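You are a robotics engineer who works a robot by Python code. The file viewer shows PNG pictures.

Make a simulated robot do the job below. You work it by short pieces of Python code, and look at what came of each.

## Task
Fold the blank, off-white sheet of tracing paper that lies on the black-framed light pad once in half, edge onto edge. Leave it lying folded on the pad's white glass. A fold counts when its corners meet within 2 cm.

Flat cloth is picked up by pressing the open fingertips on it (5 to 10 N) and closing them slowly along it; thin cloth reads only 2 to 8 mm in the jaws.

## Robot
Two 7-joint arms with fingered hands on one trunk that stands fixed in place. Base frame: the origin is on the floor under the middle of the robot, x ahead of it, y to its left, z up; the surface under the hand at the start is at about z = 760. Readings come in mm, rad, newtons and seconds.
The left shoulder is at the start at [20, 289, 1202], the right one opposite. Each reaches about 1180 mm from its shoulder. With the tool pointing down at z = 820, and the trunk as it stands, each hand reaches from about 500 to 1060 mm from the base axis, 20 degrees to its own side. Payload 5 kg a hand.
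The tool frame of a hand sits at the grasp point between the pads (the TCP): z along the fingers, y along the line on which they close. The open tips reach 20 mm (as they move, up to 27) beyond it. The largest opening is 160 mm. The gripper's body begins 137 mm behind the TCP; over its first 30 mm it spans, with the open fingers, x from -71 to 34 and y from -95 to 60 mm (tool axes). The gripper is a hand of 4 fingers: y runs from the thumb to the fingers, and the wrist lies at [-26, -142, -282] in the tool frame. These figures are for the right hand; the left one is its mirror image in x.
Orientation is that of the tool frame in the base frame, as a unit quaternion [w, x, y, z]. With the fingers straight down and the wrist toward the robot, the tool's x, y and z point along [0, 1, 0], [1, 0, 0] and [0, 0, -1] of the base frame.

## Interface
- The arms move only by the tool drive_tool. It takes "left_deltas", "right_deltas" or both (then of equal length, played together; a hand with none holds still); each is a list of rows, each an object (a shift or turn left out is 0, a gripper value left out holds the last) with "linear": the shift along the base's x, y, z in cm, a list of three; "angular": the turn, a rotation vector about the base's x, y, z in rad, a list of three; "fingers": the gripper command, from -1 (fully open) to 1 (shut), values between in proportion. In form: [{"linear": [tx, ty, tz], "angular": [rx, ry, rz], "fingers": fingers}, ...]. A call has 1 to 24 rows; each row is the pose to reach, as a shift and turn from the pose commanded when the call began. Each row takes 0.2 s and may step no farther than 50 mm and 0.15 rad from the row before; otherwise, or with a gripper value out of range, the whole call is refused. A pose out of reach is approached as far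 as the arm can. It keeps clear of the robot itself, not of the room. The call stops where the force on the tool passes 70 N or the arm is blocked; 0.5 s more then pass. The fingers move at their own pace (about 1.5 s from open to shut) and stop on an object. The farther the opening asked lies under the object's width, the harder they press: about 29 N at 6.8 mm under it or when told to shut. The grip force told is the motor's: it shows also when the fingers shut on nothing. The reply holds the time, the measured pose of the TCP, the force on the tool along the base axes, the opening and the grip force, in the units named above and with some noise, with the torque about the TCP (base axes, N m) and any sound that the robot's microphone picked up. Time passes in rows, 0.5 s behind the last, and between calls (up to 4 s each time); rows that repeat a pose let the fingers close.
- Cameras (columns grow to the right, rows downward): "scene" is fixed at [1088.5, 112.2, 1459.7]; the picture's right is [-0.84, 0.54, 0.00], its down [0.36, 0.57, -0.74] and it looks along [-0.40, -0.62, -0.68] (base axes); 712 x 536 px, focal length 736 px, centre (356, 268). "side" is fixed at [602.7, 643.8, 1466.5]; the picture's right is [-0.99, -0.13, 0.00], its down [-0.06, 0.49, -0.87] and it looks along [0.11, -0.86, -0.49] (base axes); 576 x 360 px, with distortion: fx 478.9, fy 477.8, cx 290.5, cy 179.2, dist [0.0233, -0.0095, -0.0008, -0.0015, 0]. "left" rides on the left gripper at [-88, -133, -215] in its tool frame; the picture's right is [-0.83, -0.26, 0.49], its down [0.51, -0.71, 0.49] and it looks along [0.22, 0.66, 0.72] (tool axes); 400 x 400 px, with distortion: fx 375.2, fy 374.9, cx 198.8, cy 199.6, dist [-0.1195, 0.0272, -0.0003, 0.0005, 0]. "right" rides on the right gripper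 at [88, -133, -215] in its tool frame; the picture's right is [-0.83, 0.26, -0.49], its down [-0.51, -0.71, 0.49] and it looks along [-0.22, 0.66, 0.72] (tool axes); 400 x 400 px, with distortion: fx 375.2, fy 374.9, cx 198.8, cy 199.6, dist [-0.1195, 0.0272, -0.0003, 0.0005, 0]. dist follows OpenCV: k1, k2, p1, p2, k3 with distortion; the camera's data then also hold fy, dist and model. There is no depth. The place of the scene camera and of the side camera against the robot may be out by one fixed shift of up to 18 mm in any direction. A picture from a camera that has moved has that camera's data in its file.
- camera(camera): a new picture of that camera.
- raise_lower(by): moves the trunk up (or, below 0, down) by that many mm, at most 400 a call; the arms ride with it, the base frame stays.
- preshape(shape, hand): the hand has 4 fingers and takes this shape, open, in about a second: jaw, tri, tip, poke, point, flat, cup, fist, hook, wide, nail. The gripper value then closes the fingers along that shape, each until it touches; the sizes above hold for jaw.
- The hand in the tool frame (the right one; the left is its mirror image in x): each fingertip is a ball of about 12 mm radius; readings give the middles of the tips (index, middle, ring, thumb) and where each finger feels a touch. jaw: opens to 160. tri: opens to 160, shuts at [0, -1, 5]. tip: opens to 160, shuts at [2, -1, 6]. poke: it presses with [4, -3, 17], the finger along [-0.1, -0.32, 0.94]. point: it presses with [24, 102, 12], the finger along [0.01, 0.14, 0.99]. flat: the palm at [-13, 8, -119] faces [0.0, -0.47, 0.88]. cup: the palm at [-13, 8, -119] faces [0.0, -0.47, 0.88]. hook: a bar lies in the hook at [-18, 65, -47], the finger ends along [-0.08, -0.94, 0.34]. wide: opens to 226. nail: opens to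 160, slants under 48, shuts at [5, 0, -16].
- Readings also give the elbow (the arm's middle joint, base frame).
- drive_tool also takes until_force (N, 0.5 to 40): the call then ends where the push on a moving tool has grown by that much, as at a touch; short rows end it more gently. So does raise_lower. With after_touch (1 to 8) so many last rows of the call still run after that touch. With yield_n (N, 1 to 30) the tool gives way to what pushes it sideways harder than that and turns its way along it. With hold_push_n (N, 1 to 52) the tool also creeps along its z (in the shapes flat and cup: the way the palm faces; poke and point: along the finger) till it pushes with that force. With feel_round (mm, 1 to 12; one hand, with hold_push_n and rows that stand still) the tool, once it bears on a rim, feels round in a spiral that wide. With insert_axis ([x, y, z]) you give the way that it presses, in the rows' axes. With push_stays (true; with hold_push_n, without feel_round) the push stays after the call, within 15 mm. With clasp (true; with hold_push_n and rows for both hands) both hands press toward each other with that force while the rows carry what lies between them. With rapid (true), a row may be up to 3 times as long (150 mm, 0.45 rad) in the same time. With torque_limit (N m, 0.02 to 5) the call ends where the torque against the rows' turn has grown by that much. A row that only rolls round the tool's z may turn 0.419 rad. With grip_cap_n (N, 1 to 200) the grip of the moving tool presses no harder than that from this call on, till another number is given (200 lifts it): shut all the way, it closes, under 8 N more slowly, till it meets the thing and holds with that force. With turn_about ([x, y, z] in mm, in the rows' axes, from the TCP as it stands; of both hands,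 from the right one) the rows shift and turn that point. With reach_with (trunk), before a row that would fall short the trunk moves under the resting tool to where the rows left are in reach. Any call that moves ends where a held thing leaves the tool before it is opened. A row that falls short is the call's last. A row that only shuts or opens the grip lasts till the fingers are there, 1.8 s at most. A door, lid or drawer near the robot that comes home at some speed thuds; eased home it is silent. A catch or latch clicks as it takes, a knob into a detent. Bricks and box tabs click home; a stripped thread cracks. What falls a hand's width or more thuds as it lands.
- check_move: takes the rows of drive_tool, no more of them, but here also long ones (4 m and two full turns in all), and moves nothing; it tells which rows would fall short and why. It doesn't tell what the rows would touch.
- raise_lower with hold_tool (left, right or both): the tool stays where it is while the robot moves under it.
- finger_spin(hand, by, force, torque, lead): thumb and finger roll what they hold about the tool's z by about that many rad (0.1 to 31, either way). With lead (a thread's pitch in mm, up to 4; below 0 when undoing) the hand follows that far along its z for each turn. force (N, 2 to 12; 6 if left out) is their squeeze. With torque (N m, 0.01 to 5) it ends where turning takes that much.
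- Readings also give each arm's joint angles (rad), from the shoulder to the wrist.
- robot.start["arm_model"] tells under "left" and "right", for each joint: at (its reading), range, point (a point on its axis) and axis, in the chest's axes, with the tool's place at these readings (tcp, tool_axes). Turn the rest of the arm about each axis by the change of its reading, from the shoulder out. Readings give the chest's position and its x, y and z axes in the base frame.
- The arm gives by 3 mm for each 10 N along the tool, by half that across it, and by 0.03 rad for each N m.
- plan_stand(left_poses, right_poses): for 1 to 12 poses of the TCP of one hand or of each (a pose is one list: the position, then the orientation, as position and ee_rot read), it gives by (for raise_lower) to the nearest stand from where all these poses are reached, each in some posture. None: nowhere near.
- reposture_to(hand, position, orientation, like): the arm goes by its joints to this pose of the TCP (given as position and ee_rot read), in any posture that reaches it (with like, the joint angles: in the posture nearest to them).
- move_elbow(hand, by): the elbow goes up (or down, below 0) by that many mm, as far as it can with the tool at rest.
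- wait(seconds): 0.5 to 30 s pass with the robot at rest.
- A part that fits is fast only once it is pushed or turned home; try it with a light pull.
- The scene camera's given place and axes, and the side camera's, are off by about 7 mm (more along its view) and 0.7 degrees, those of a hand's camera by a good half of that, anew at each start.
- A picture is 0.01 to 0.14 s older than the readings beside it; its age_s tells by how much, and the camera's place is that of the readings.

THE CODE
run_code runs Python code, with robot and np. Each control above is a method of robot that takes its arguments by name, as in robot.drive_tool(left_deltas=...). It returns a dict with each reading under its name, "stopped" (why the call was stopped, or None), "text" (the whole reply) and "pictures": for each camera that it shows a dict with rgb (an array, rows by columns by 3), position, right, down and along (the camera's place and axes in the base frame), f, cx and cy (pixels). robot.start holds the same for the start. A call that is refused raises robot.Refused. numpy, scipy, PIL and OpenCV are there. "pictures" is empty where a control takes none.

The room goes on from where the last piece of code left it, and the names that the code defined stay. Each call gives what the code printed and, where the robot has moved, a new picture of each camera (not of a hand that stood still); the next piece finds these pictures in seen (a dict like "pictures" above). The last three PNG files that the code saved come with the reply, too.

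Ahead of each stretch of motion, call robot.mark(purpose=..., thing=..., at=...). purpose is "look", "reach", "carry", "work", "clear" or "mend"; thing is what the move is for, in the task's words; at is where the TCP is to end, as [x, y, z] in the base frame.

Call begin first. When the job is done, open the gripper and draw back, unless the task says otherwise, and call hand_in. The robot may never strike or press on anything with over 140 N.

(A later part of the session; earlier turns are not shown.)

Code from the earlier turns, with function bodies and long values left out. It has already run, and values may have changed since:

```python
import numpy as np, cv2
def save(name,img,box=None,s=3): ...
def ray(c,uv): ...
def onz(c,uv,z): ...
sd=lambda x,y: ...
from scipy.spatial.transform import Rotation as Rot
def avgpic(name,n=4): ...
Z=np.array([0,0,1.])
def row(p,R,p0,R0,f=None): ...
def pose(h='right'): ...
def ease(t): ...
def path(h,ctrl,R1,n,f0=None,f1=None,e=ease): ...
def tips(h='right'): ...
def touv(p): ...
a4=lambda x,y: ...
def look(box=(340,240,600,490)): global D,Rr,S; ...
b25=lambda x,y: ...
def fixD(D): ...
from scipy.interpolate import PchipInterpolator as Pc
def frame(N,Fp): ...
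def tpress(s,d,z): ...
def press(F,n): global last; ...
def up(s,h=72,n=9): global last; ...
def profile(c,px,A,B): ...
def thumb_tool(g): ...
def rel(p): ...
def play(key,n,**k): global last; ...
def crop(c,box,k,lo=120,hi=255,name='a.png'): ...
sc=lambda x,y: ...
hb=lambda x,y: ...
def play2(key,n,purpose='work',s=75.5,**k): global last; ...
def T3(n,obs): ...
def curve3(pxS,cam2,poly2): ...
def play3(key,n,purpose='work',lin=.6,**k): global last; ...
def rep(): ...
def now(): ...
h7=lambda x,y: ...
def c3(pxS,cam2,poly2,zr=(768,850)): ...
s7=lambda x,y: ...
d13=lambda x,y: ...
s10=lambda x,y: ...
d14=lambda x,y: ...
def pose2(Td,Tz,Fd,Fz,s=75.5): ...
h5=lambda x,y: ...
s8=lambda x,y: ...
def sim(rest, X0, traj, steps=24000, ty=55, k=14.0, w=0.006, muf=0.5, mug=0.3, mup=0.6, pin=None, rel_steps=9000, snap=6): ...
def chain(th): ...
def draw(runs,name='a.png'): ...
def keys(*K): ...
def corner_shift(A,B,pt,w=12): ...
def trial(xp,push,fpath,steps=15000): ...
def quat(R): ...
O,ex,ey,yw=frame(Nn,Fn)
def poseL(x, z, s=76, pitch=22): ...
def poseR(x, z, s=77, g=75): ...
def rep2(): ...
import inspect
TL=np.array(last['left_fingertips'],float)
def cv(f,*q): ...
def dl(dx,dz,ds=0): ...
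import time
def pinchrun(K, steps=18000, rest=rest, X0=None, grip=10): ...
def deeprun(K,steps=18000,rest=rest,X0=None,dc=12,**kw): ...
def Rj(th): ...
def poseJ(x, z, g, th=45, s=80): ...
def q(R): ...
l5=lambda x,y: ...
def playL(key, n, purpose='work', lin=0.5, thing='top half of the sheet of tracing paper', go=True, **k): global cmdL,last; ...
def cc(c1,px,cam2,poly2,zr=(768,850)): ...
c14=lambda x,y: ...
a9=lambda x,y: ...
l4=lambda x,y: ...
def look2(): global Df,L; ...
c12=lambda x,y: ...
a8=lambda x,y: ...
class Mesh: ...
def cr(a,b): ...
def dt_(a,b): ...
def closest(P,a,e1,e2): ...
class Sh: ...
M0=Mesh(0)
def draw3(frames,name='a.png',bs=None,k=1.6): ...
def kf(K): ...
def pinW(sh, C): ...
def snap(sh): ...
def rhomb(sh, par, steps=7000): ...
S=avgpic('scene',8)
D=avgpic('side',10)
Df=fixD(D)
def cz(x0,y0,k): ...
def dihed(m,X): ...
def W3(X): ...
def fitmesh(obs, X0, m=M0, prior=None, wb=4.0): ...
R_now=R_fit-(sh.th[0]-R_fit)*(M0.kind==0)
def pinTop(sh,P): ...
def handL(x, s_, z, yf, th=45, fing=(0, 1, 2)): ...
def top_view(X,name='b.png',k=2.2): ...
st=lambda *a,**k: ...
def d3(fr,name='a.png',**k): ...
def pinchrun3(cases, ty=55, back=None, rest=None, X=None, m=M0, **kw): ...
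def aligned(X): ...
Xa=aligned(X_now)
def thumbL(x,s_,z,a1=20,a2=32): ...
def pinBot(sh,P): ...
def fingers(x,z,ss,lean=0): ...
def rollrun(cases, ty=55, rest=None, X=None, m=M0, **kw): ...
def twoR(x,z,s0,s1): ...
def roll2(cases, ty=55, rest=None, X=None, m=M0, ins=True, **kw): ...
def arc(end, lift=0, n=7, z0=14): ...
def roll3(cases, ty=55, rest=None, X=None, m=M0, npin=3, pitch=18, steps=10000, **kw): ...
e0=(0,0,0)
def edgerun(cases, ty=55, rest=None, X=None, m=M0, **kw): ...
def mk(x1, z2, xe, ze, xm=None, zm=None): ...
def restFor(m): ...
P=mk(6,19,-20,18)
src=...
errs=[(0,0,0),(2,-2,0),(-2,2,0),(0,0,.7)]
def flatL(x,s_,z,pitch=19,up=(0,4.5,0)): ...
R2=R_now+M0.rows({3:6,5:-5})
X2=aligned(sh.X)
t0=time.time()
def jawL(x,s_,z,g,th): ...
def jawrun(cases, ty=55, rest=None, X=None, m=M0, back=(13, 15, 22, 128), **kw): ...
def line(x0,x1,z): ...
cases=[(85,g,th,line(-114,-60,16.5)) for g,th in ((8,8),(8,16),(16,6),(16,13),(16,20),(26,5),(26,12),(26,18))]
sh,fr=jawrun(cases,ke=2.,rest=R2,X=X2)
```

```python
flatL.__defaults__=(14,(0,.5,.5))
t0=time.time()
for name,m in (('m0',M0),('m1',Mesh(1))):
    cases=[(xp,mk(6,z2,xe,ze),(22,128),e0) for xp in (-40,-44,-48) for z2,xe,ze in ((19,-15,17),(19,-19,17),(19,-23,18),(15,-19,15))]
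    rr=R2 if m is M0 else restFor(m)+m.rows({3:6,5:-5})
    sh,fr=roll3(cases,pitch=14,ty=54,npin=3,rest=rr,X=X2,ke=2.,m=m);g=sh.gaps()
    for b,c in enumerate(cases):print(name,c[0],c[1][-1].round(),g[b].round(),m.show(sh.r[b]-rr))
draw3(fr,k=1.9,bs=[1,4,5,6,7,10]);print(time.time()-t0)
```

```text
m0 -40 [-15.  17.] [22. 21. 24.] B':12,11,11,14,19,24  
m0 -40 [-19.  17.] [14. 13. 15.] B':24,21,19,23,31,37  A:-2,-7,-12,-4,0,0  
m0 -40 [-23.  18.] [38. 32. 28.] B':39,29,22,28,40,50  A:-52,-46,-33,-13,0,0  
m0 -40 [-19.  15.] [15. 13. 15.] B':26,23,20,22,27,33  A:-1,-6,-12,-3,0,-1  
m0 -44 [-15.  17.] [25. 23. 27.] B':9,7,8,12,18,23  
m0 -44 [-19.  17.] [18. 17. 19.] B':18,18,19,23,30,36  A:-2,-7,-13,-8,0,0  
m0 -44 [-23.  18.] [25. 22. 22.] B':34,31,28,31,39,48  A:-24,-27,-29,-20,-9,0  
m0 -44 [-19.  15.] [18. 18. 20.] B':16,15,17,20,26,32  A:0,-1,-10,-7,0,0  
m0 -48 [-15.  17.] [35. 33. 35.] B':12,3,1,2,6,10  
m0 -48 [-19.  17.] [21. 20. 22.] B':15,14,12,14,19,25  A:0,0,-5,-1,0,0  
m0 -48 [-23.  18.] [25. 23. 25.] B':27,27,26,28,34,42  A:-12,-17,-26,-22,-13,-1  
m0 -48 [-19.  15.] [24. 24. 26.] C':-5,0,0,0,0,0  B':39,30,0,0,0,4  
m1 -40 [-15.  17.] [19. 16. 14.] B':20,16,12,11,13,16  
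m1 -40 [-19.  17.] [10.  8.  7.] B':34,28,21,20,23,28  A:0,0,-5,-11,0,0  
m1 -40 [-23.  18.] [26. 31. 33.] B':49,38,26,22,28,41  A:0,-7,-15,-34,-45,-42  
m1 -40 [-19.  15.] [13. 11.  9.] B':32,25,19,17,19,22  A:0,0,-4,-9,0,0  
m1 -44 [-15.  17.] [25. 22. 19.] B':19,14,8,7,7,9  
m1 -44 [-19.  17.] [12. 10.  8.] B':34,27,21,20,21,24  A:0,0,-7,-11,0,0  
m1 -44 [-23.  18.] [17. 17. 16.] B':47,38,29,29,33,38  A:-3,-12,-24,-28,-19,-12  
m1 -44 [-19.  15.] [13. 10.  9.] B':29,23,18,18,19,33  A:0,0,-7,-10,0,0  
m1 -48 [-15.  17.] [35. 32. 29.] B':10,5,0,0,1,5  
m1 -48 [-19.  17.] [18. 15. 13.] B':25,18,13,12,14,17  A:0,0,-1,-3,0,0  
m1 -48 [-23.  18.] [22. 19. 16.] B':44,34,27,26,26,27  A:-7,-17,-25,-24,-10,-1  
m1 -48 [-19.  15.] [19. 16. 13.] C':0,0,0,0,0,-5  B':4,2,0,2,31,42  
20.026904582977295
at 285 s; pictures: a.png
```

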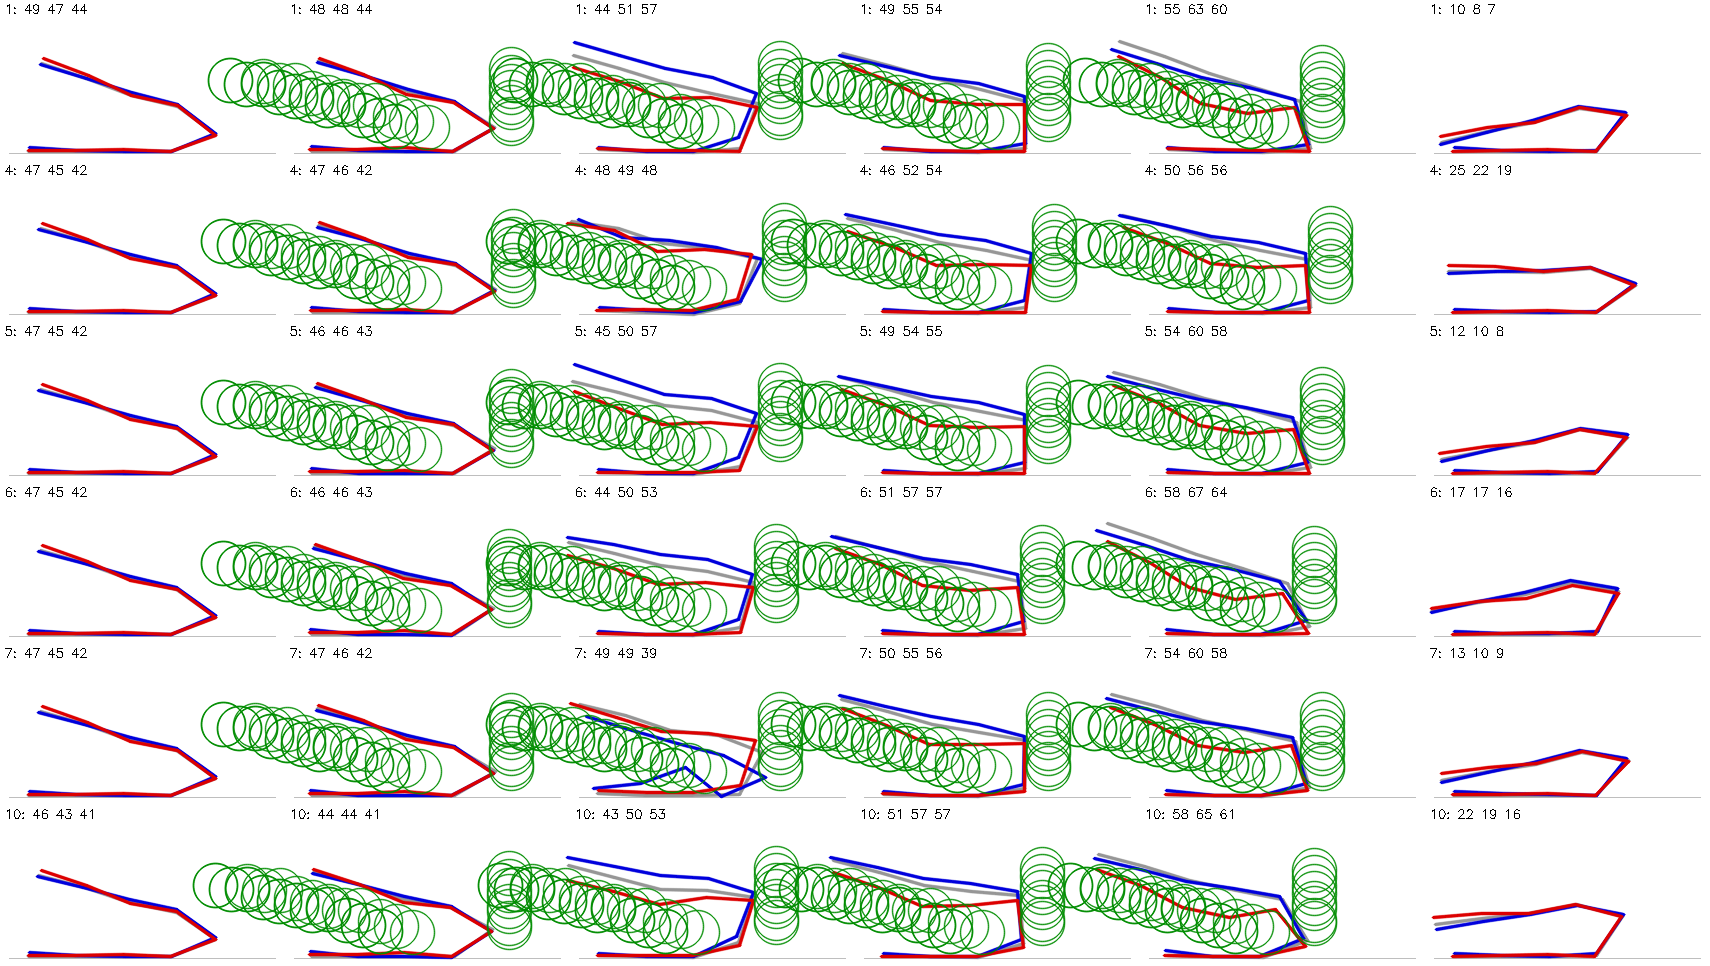

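```python
Oo,exo,eyo=O.copy(),ex.copy(),ey.copy()
Nn=touv(O+31.8*ex-4.4*ey)[:2];Fn=touv(O+21.8*ex+144.6*ey)[:2]
O,ex,ey,yw=frame(Nn,Fn);print(Nn,Fn,yw);rep2()
pL,RL=pose('left');pR,RR=pose('right')
tgL=O+ex*-262+ey*92+Z*838;R1=Rj(23.5);tgR,R2r=poseR(18,788,s=75,g=80);n=10
Lr=path('left',[(pL+tgL)/2+Z*12,tgL],R1,n);Rw=path('right',[tgR],R2r,n,1-75/80,1-80/80)
print(robot.check_move(left_deltas=Lr,right_deltas=Rw)['text'])
def poseF(x,z,s=75,p=23.5):
    R=Rj(p);T=TL@R.T;R=Rot.from_rotvec(ex*np.arctan2(T[0,2]-T[2,2],(T[0]-T[2])@ey)).as_matrix()@R
    return O+ex*x+ey*s+Z*z-R@TL[1],R
for x,z in ((-125,792),(-41,784)):
    p,R=poseF(x,z);print(rel(p+TL@R.T));print([(n_,touv(p+R@np.array(v,float)).round()) for n_,v in dict(cam=[-88,-133,-215],wrist=[26,-142,-282],palm=[13,8,-119],mcp=[-55,10,-110],cmc=[-25,-50,-150]).items()])
print(robot.check_move(left_deltas=[row(tgL,R1,pL,RL)]+[row(*poseF(x,z),pL,RL) for x,z in ((-135,800),(-41,780))])['text'])
```

```text
[372.5 684.7] [229.3 727.2] -163.46986797828896
None 284.6 L [0.1, 0.1, 0.6] None R [0.9, 0.4, 0.6] None
[[ -96.7  100.7  853.7]
 [-100.4   70.3  854.9]
 [-105.5   40.6  859. ]
 [-149.3   93.2  806.7]]
[[ 12.4  30.1 787.1]
 [ 18.9 131.5 789.3]]
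every row is in reach
left fingertips at the last pose, as now bent (base frame): [[497.0, -203.0, 846.0], [511.0, -176.0, 846.0], [524.0, -149.0, 852.0], [445.0, -162.0, 821.0]]
right fingertips at the last pose, as now bent (base frame): [[752.0, -251.0, 787.0], [778.0, -268.0, 788.0], [801.0, -284.0, 793.0], [703.0, -340.0, 789.0]]
[[-143.3  113.6  793.7]
 [-125.    75.   792. ]
 [-140.8   36.5  793.7]
 [-216.1  159.9  799.8]]
[('cam', array([ 62., 281., 839.])), ('wrist', array([161., 215., 899.])), ('palm', array([207., 412., 809.])), ('mcp', array([144., 437., 801.])), ('cmc', array([152., 360., 814.]))]
[[ -59.3  113.6  785.7]
 [ -41.    75.   784. ]
 [ -56.8   36.5  785.7]
 [-132.1  159.9  791.8]]
[('cam', array([ 86., 361., 831.])), ('wrist', array([185., 295., 891.])), ('palm', array([231., 493., 801.])), ('mcp', array([168., 517., 793.])), ('cmc', array([176., 441., 806.]))]
every row is in reach
left fingertips at the last pose, as now bent (base frame): [[565.0, -240.0, 692.0], [579.0, -214.0, 693.0], [592.0, -187.0, 699.0], [514.0, -199.0, 667.0]]
at 285 s; pictures: scene, side
```

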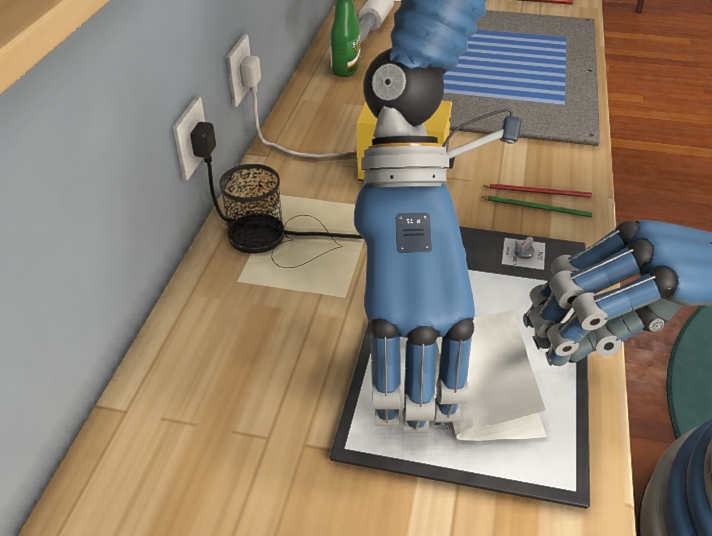

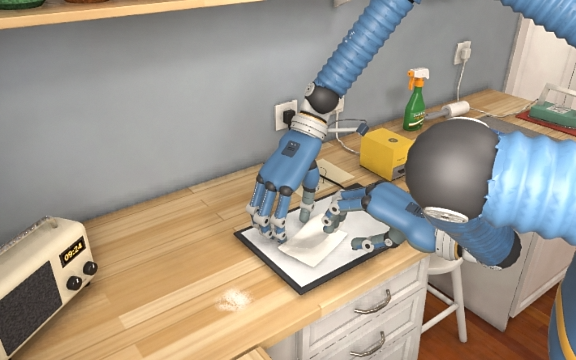

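```python
for r in Rw: r['fingers']=0.0
robot.mark(purpose='reach',thing='inside of the fold of the tracing paper',at=tgL.tolist())
last=robot.drive_tool(left_deltas=Lr,right_deltas=Rw);rep2()
last=robot.preshape(shape='flat',hand='left');rep2();print(last['left_fingertips'])
look();Df=fixD(D);L=avgpic('left')
save('a.png',S['rgb'].astype(np.uint8),(412,130,712,460),3.3)
save('c.png',D['rgb'].astype(np.uint8),(270,130,520,300),4.5)
```

```text
None 287.2 L [0.2, -0.1, 0.2] None R [0.2, 0.3, 0.4] None
[[-227.5  102.9  844.6]
 [-228.6   72.3  846.6]
 [-230.    42.3  851.8]
 [-293.1   91.8  820.4]]
[[ 19.5  22.2 787.5]
 [ 18.5 127.8 790.8]]
None 288.1 L [0.7, 0.4, -0.4] None R [-0.4, 0.5, 0.0] None
[[-139.4  114.   931.3]
 [-120.5   74.4  931.7]
 [-139.    37.1  927.1]
 [-212.7  166.9  939.2]]
[[ 19.4  22.1 787.7]
 [ 18.4 127.7 791. ]]
[[-20.9, 149.2, -35.2], [18.6, 166.7, -27.8], [56.0, 148.0, -30.9], [-73.5, 85.1, -72.2]]
at 288 s; pictures: scene, right, left, side, b.png, a.png, c.png
```

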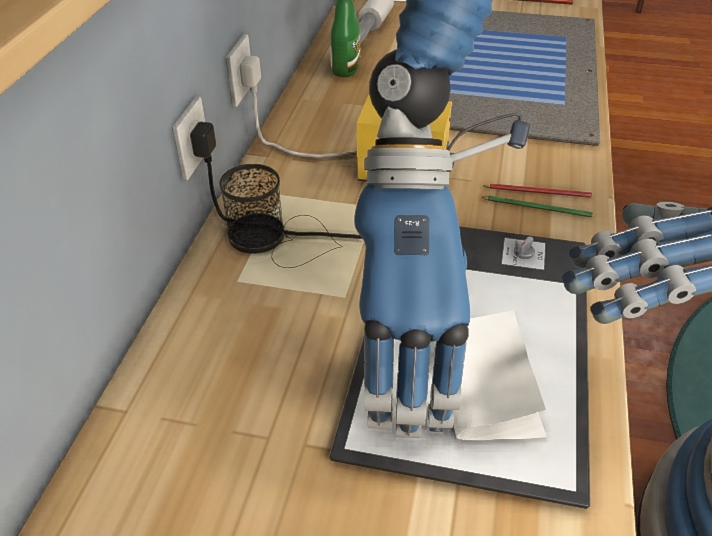

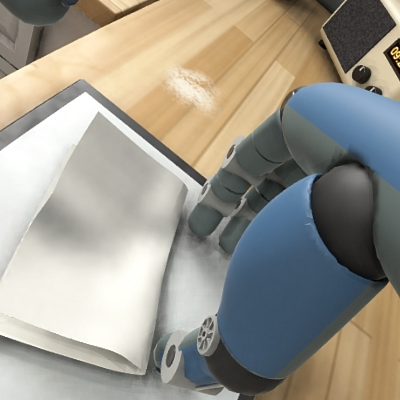

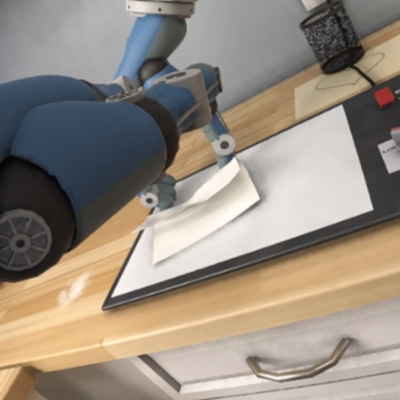

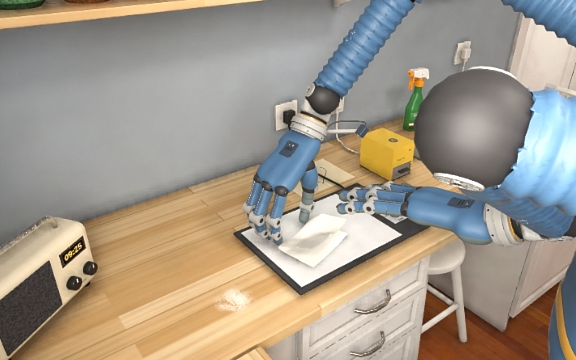

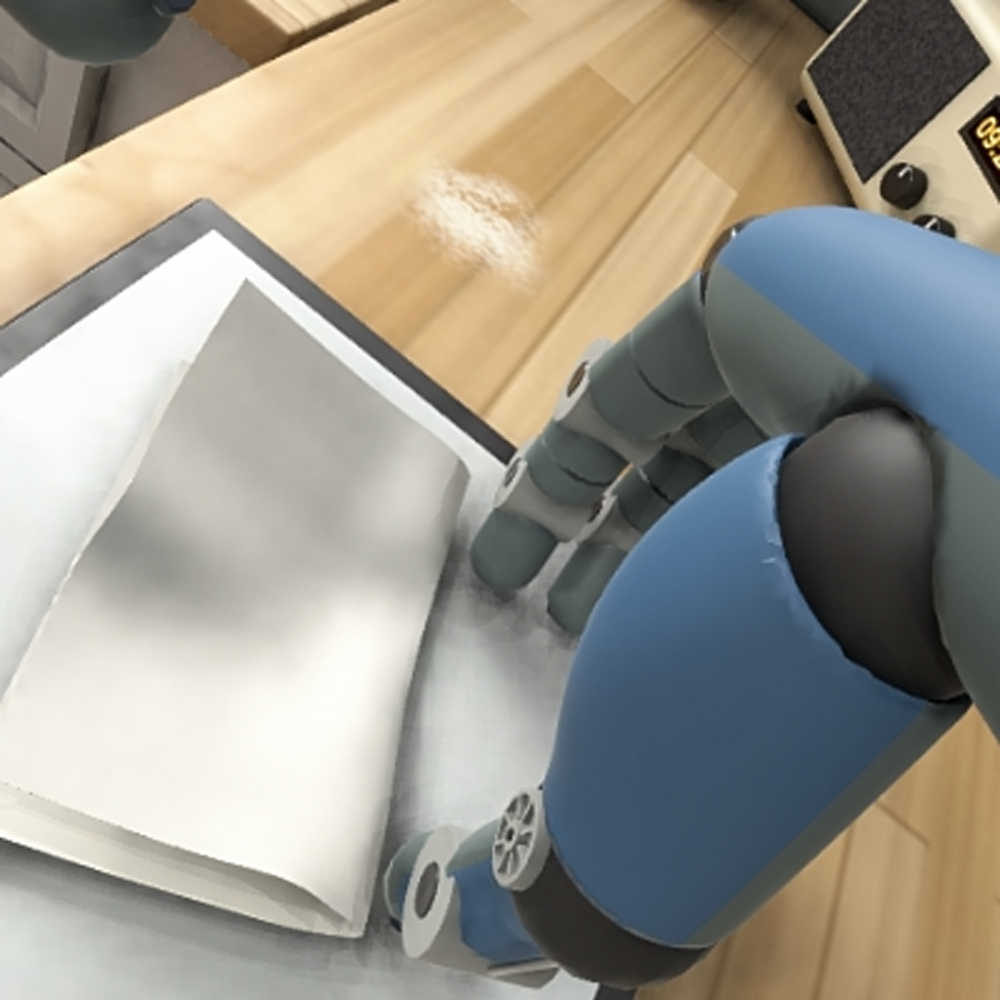

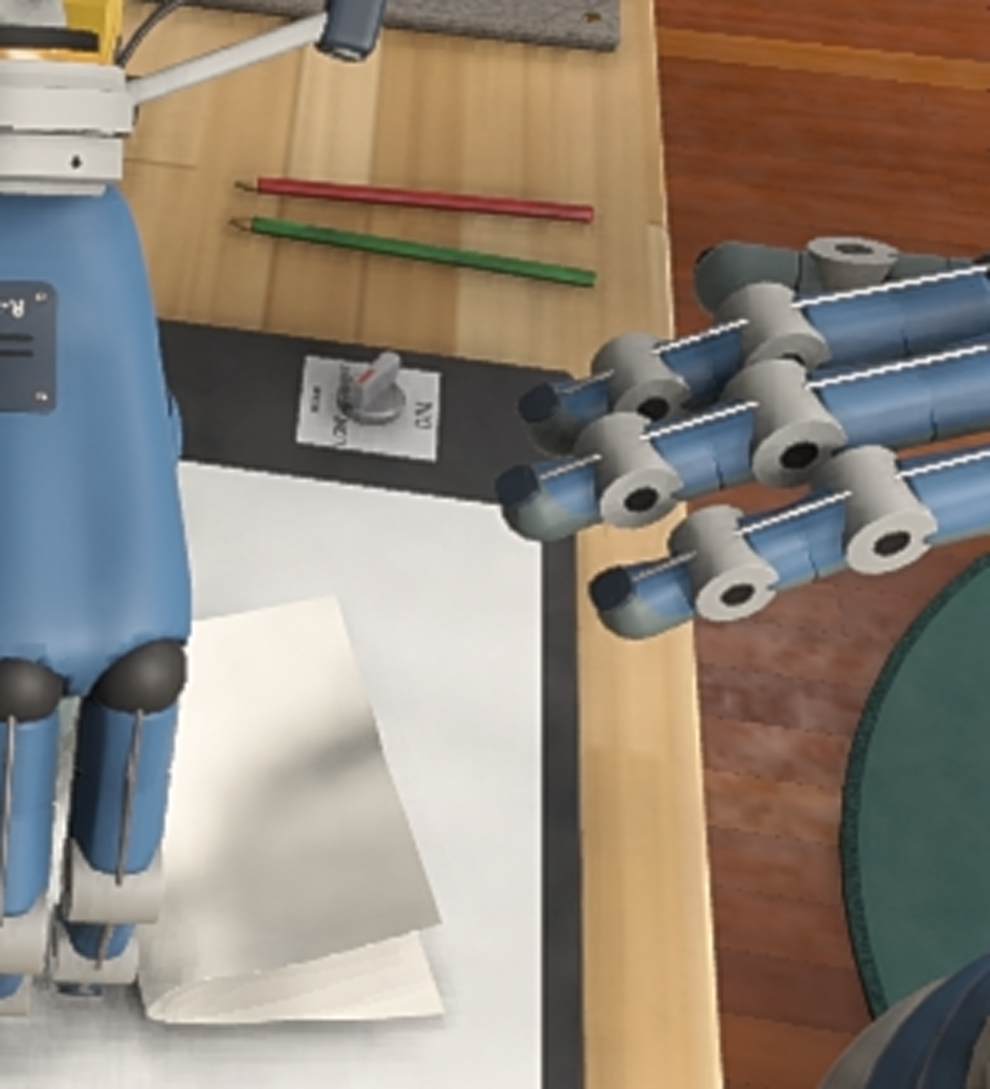

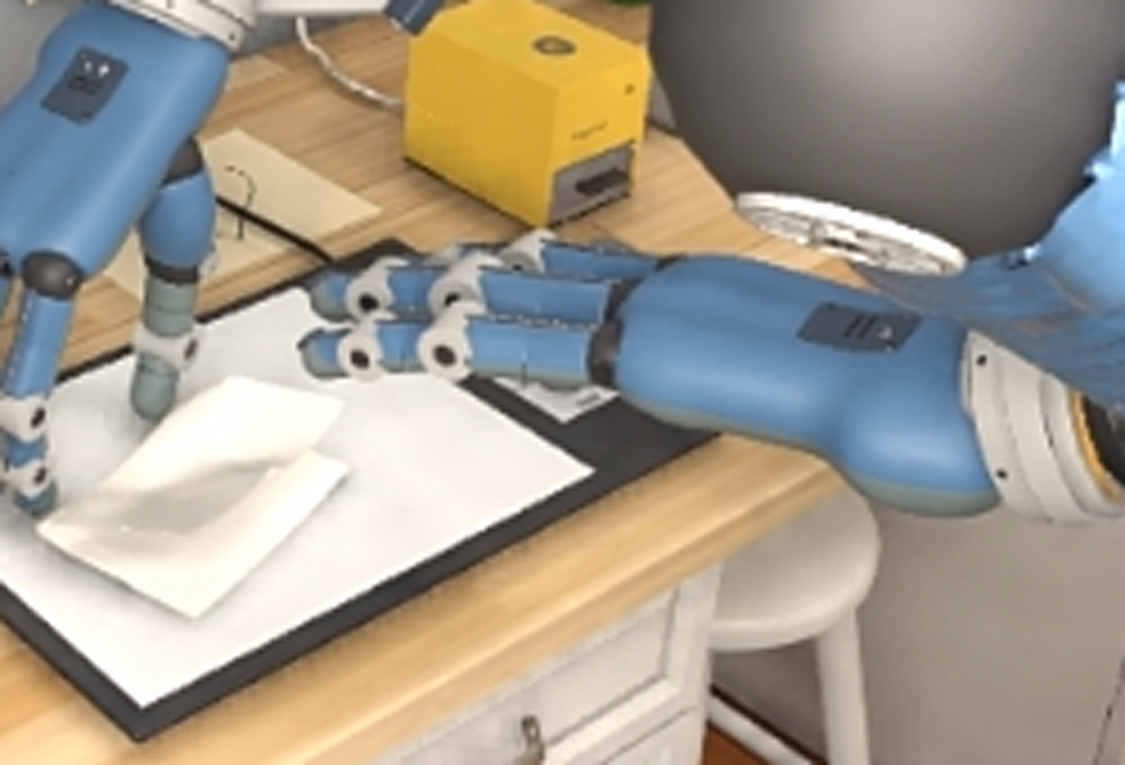

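```python
p1,R1=poseF(-122,792)
robot.mark(purpose='reach',thing='inside of the fold of the tracing paper',at=p1.tolist())
last=robot.drive_tool(left_deltas=path('left',[p1-ex*16+Z*35,p1],R1,10));rep2();print(last['left_fingertips'])
look();Df=fixD(D);L=avgpic('left')
save('a.png',S['rgb'].astype(np.uint8),(432,230,712,460),3.6)
save('b.png',L['rgb'].astype(np.uint8),None,2.5)
save('c.png',D['rgb'].astype(np.uint8),(270,170,520,320),4.5)
```

```text
None 290.8 L [-1.0, 0.0, -0.5] None R [0.5, 0.9, 0.7] None
[[-140.   112.3  792.8]
 [-122.6   73.4  791.8]
 [-137.4   35.1  792.6]
 [-213.1  158.9  799. ]]
[[ 19.2  21.9 787.6]
 [ 18.2 127.5 790.8]]
[[-19.8, 154.1, -39.6], [19.2, 169.3, -31.3], [57.4, 155.7, -37.5], [-66.6, 89.9, -74.8]]
at 291 s; pictures: scene, left, side, a.png, b.png, c.png
```

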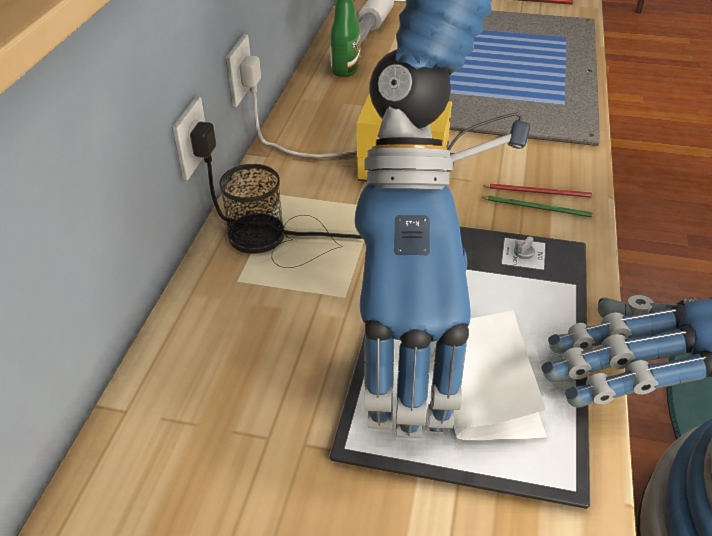

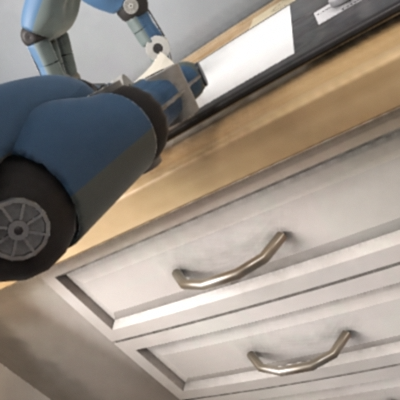

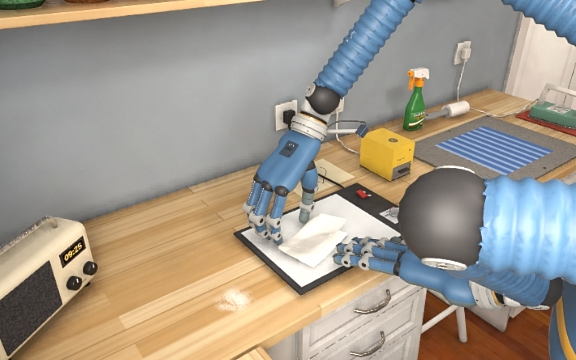

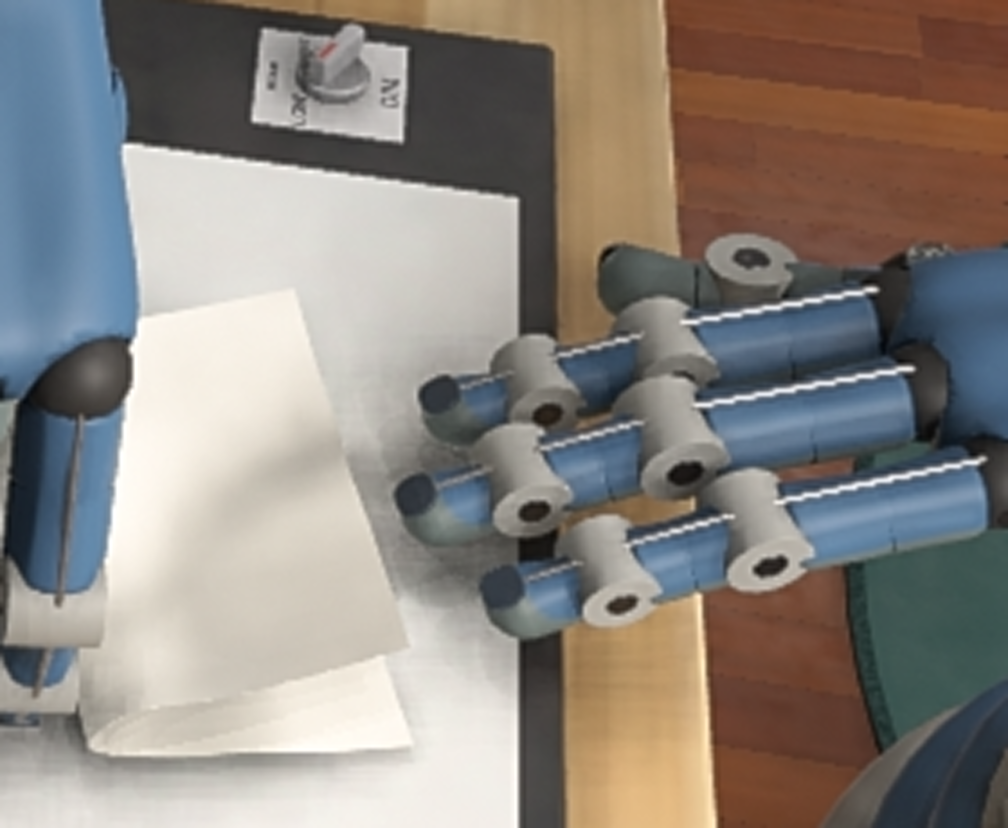

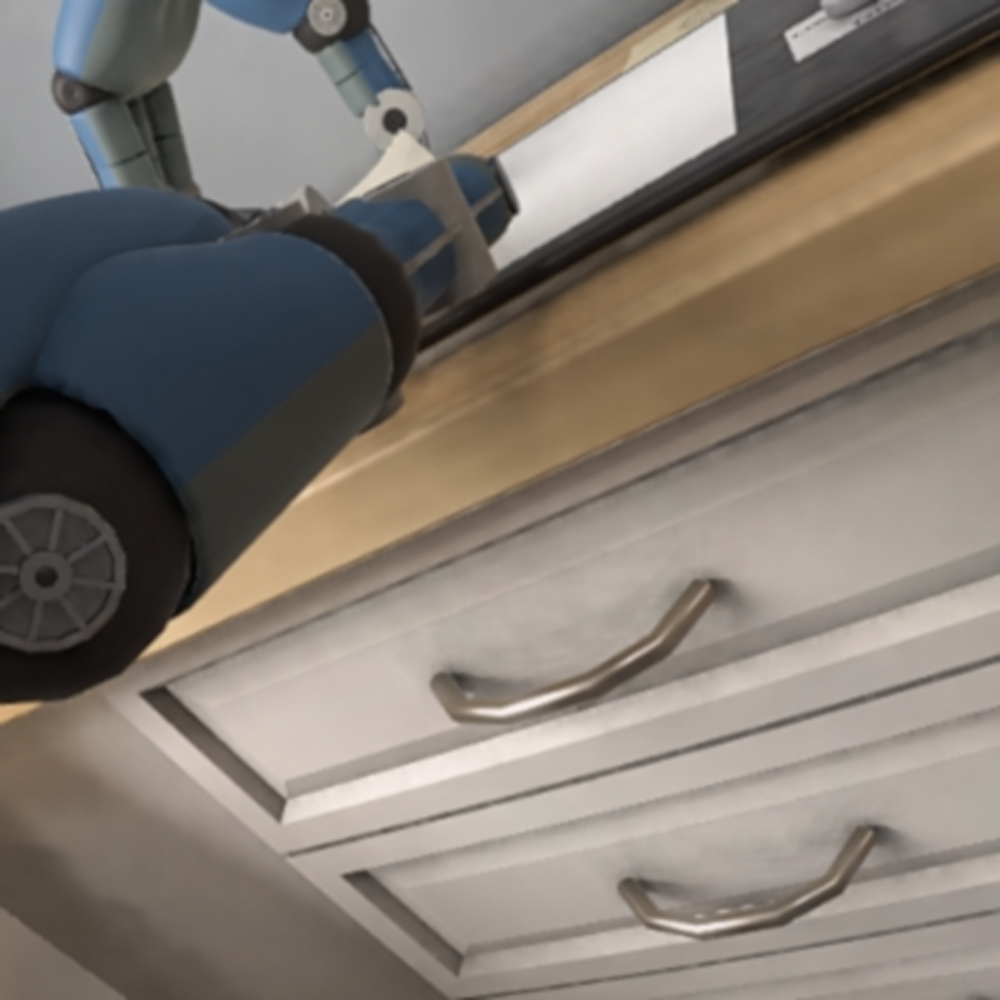

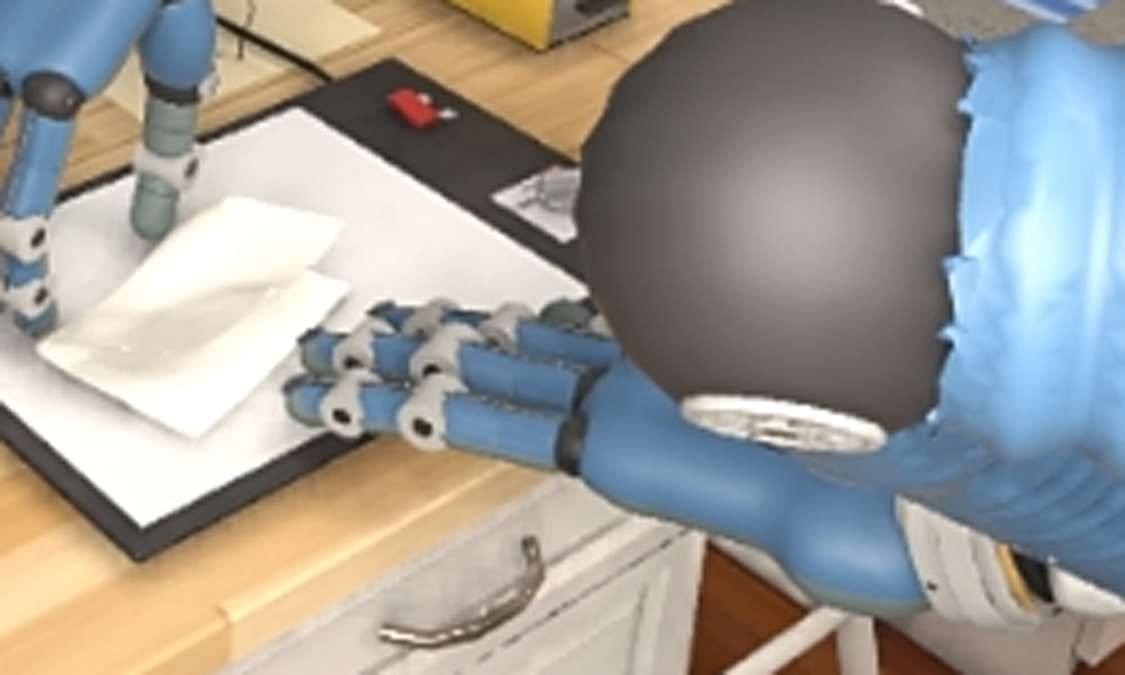

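```python
ip=T3('IP top',[(S,(640,301.3)),(L,b25(400,172))]);mc=T3('MCP top',[(S,(689.5,299)),(L,b25(278,205))])
for n_,P_,q_ in (('IP',ip,(468,292)),('MCP',mc,(385,415)),('meta',mc-ex*30-ey*10,(290,495))):
    o,v=ray(L,b25(*q_));t=((P_-o)[:2]@v[:2])/(v[:2]@v[:2]);print(n_,touv(P_),'bottom z',(o+t*v)[2])
a36=lambda x,y:((x+.5)/3.6-.5+432,(y+.5)/3.6-.5+230);c45=lambda x,y:((x+.5)/4.5-.5+270,(y+.5)/4.5-.5+170)
T3('ring DIP',[(S,a36(621,604)),(Df,c45(342,414))]);T3('ring PIP',[(S,a36(768,566)),(Df,c45(423,427))])
print(touv(onz(S,a36(690,400),760)),touv(onz(S,a36(560,400),771)))
```

```text
IP top [-251.5  154.6  822. ] [0.4 0.4]
MCP top [-304.2  140.5  834.6] [0.7 0.7]
IP [152.7 487.5 822. ] bottom z 790.3012406870581
MCP [151.2 433.  834.6] bottom z 791.9669308603483
meta [152.2 401.4 834.6] bottom z 798.9233149353707
ring DIP [-167.    23.5  808.3] [0.8 0.8]
ring PIP [-209.5   23.9  821.3] [1.4 1.4]
[163.5 493.  760. ] [184.  540.2 771. ]
at 291 s; pictures: none, as the robot has not moved
```

```python
TL=np.array(last['left_fingertips'],float)
def playF(key,n,purpose,thing='inside of the fold of the tracing paper',lin=.5,right=None,**k):
    global last
    p0,R0=pose('left');T=rel(tips('left'))[1];key=np.array([(T[0],T[2],T[1],key[0][3])]+list(key),float);f=Pc(np.linspace(0,1,len(key)),key);rows=[]
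    for i in range(1,n+1): p,R=poseF(*f(lin*i/n+(1-lin)*ease(i/n)));rows.append(row(p,R,p0,R0))
    robot.mark(purpose=purpose,thing=thing,at=p.tolist())
    if right is not None:k['right_deltas']=right
    last=robot.drive_tool(left_deltas=rows,**k);rep2()
playF([(-103,788,75,23.5),(-76,787.3,75,23.5),(-46,787,75,23.5)],14,'reach')
look();Df=fixD(D)
```

```text
None 294.0 L [-0.4, 0.0, 0.3] None R [0.2, -0.2, -0.5] None
[[ -64.6  113.3  787. ]
 [ -47.3   74.3  785.9]
 [ -62.2   36.1  786.8]
 [-137.6  160.   793.3]]
[[ 17.1  21.5 787.8]
 [ 16.1 127.1 791. ]]
at 294 s; pictures: scene, left, side, a.png, b.png, c.png
```

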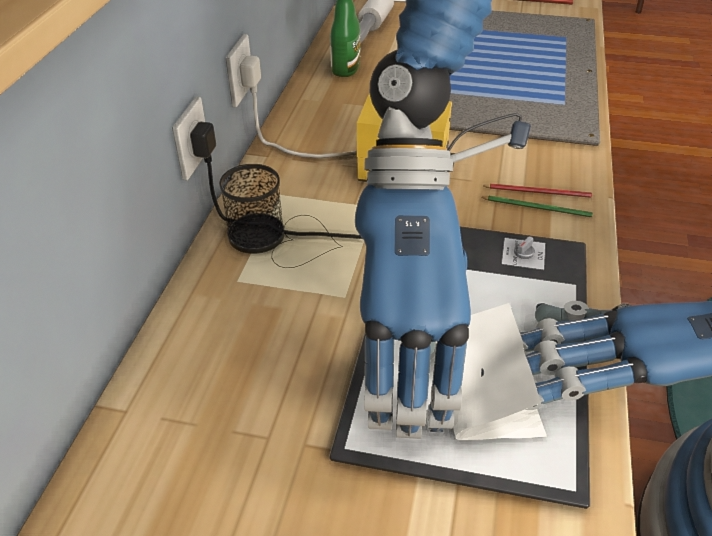

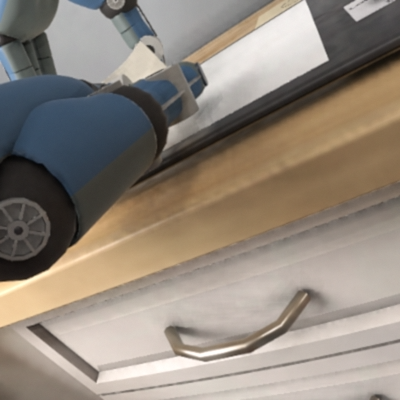

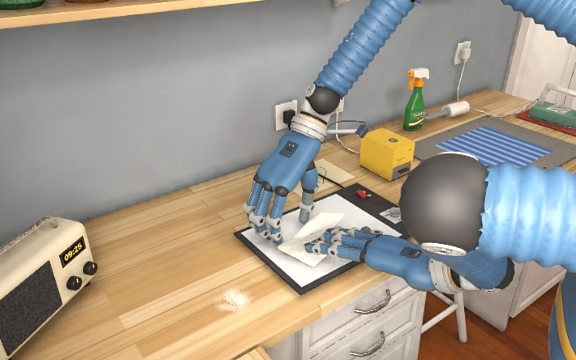

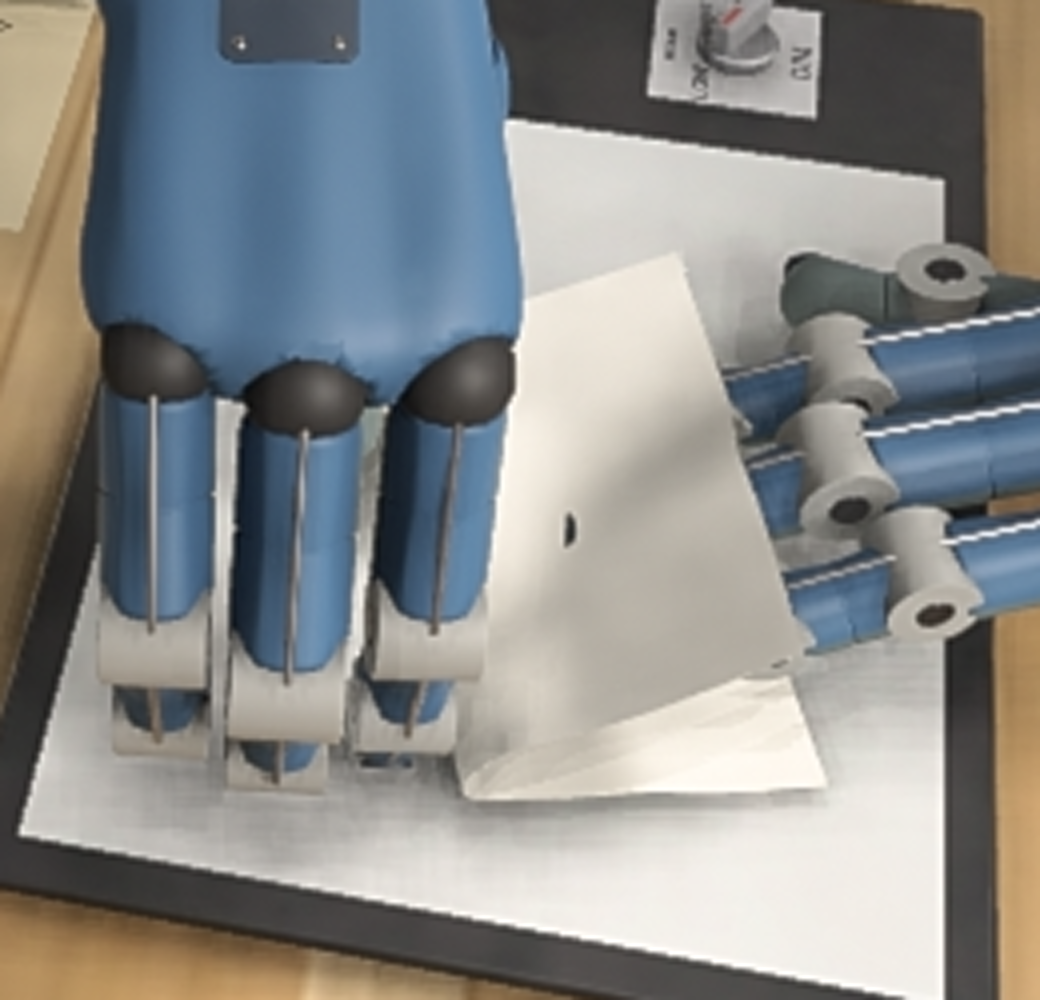

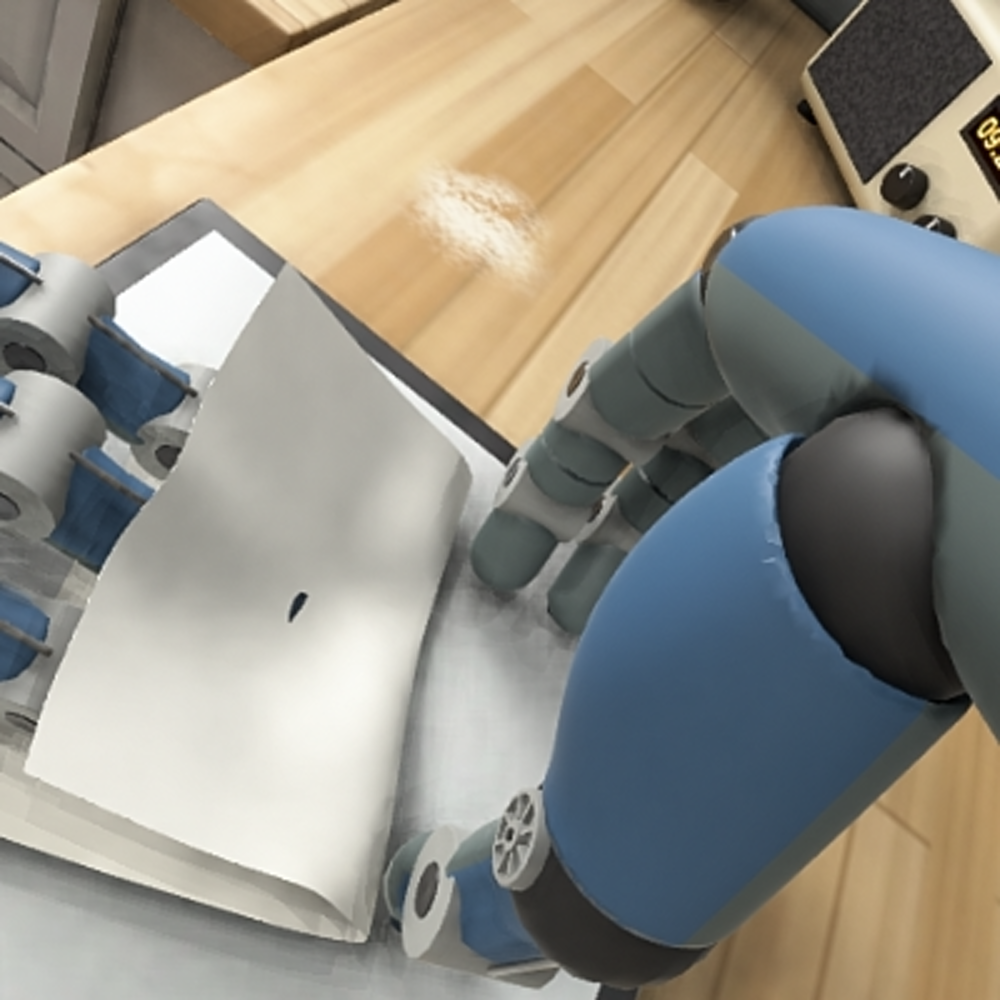

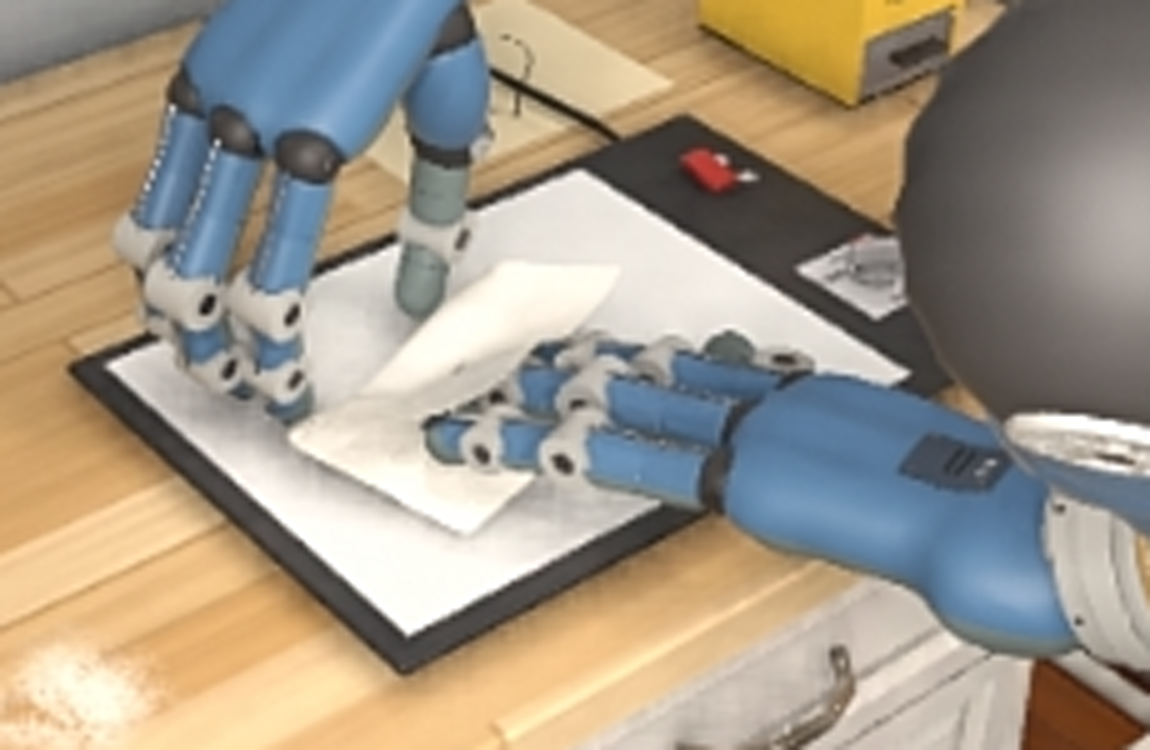

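```python
robot.mark(purpose='work',thing='bottom half of the sheet of tracing paper',at=(pose('left')[0]+ex*6-Z*4).tolist())
last=robot.drive_tool(left_deltas=[dl(2.5,0),dl(5.5,0),dl(6.3,-.5)],right_deltas=[dl(0,-1),dl(0,-2.2),dl(0,-2.6)]);rep2();print(last['right_ft_torque'])
last=robot.drive_tool(left_deltas=[dl(0,-1.5),dl(0,-3),dl(0,-4)]+[dl(0,-4.5)]*4,hold_push_n=10,push_stays=True);rep2();print(last['left_ft_torque'],last['left_fingertips'],last['right_ft_torque'])
look();Df=fixD(D)
```

```text
None 295.1 L [0.2, -0.7, 0.4] None R [0.1, -1.0, 2.8] [[16.9, 55.6, 20.5], [-11.2, 50.3, 20.8], None, [5.8, -60.0, 20.2]]
[[ -57.8  115.9  788. ]
 [ -40.4   77.   787. ]
 [ -55.2   38.7  787.8]
 [-130.9  162.5  794.3]]
[[ 17.1  22.1 786.1]
 [ 15.7 128.5 788.7]]
[0.06, -0.07, 0.02]
None 297.2 L [0.8, -0.6, 8.9] None R [0.8, 0.2, 2.1] [None, [-13.0, 48.8, 20.1], None, [7.7, -61.2, 19.8]]
[[ -59.7  116.4  783.4]
 [ -41.2   76.9  782.4]
 [ -56.6   38.8  782.9]
 [-132.8  162.3  786.6]]
[[ 19.2  19.2 786.7]
 [ 15.4 128.2 789. ]]
[-0.48, -1.01, -0.08] [[-20.3, 153.9, -39.9], [19.3, 169.7, -30.6], [57.4, 155.7, -37.5], [-66.6, 89.9, -74.8]] [0.01, -0.04, -0.01]
at 297 s; pictures: scene, left, side, a.png, b.png, c.png
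```

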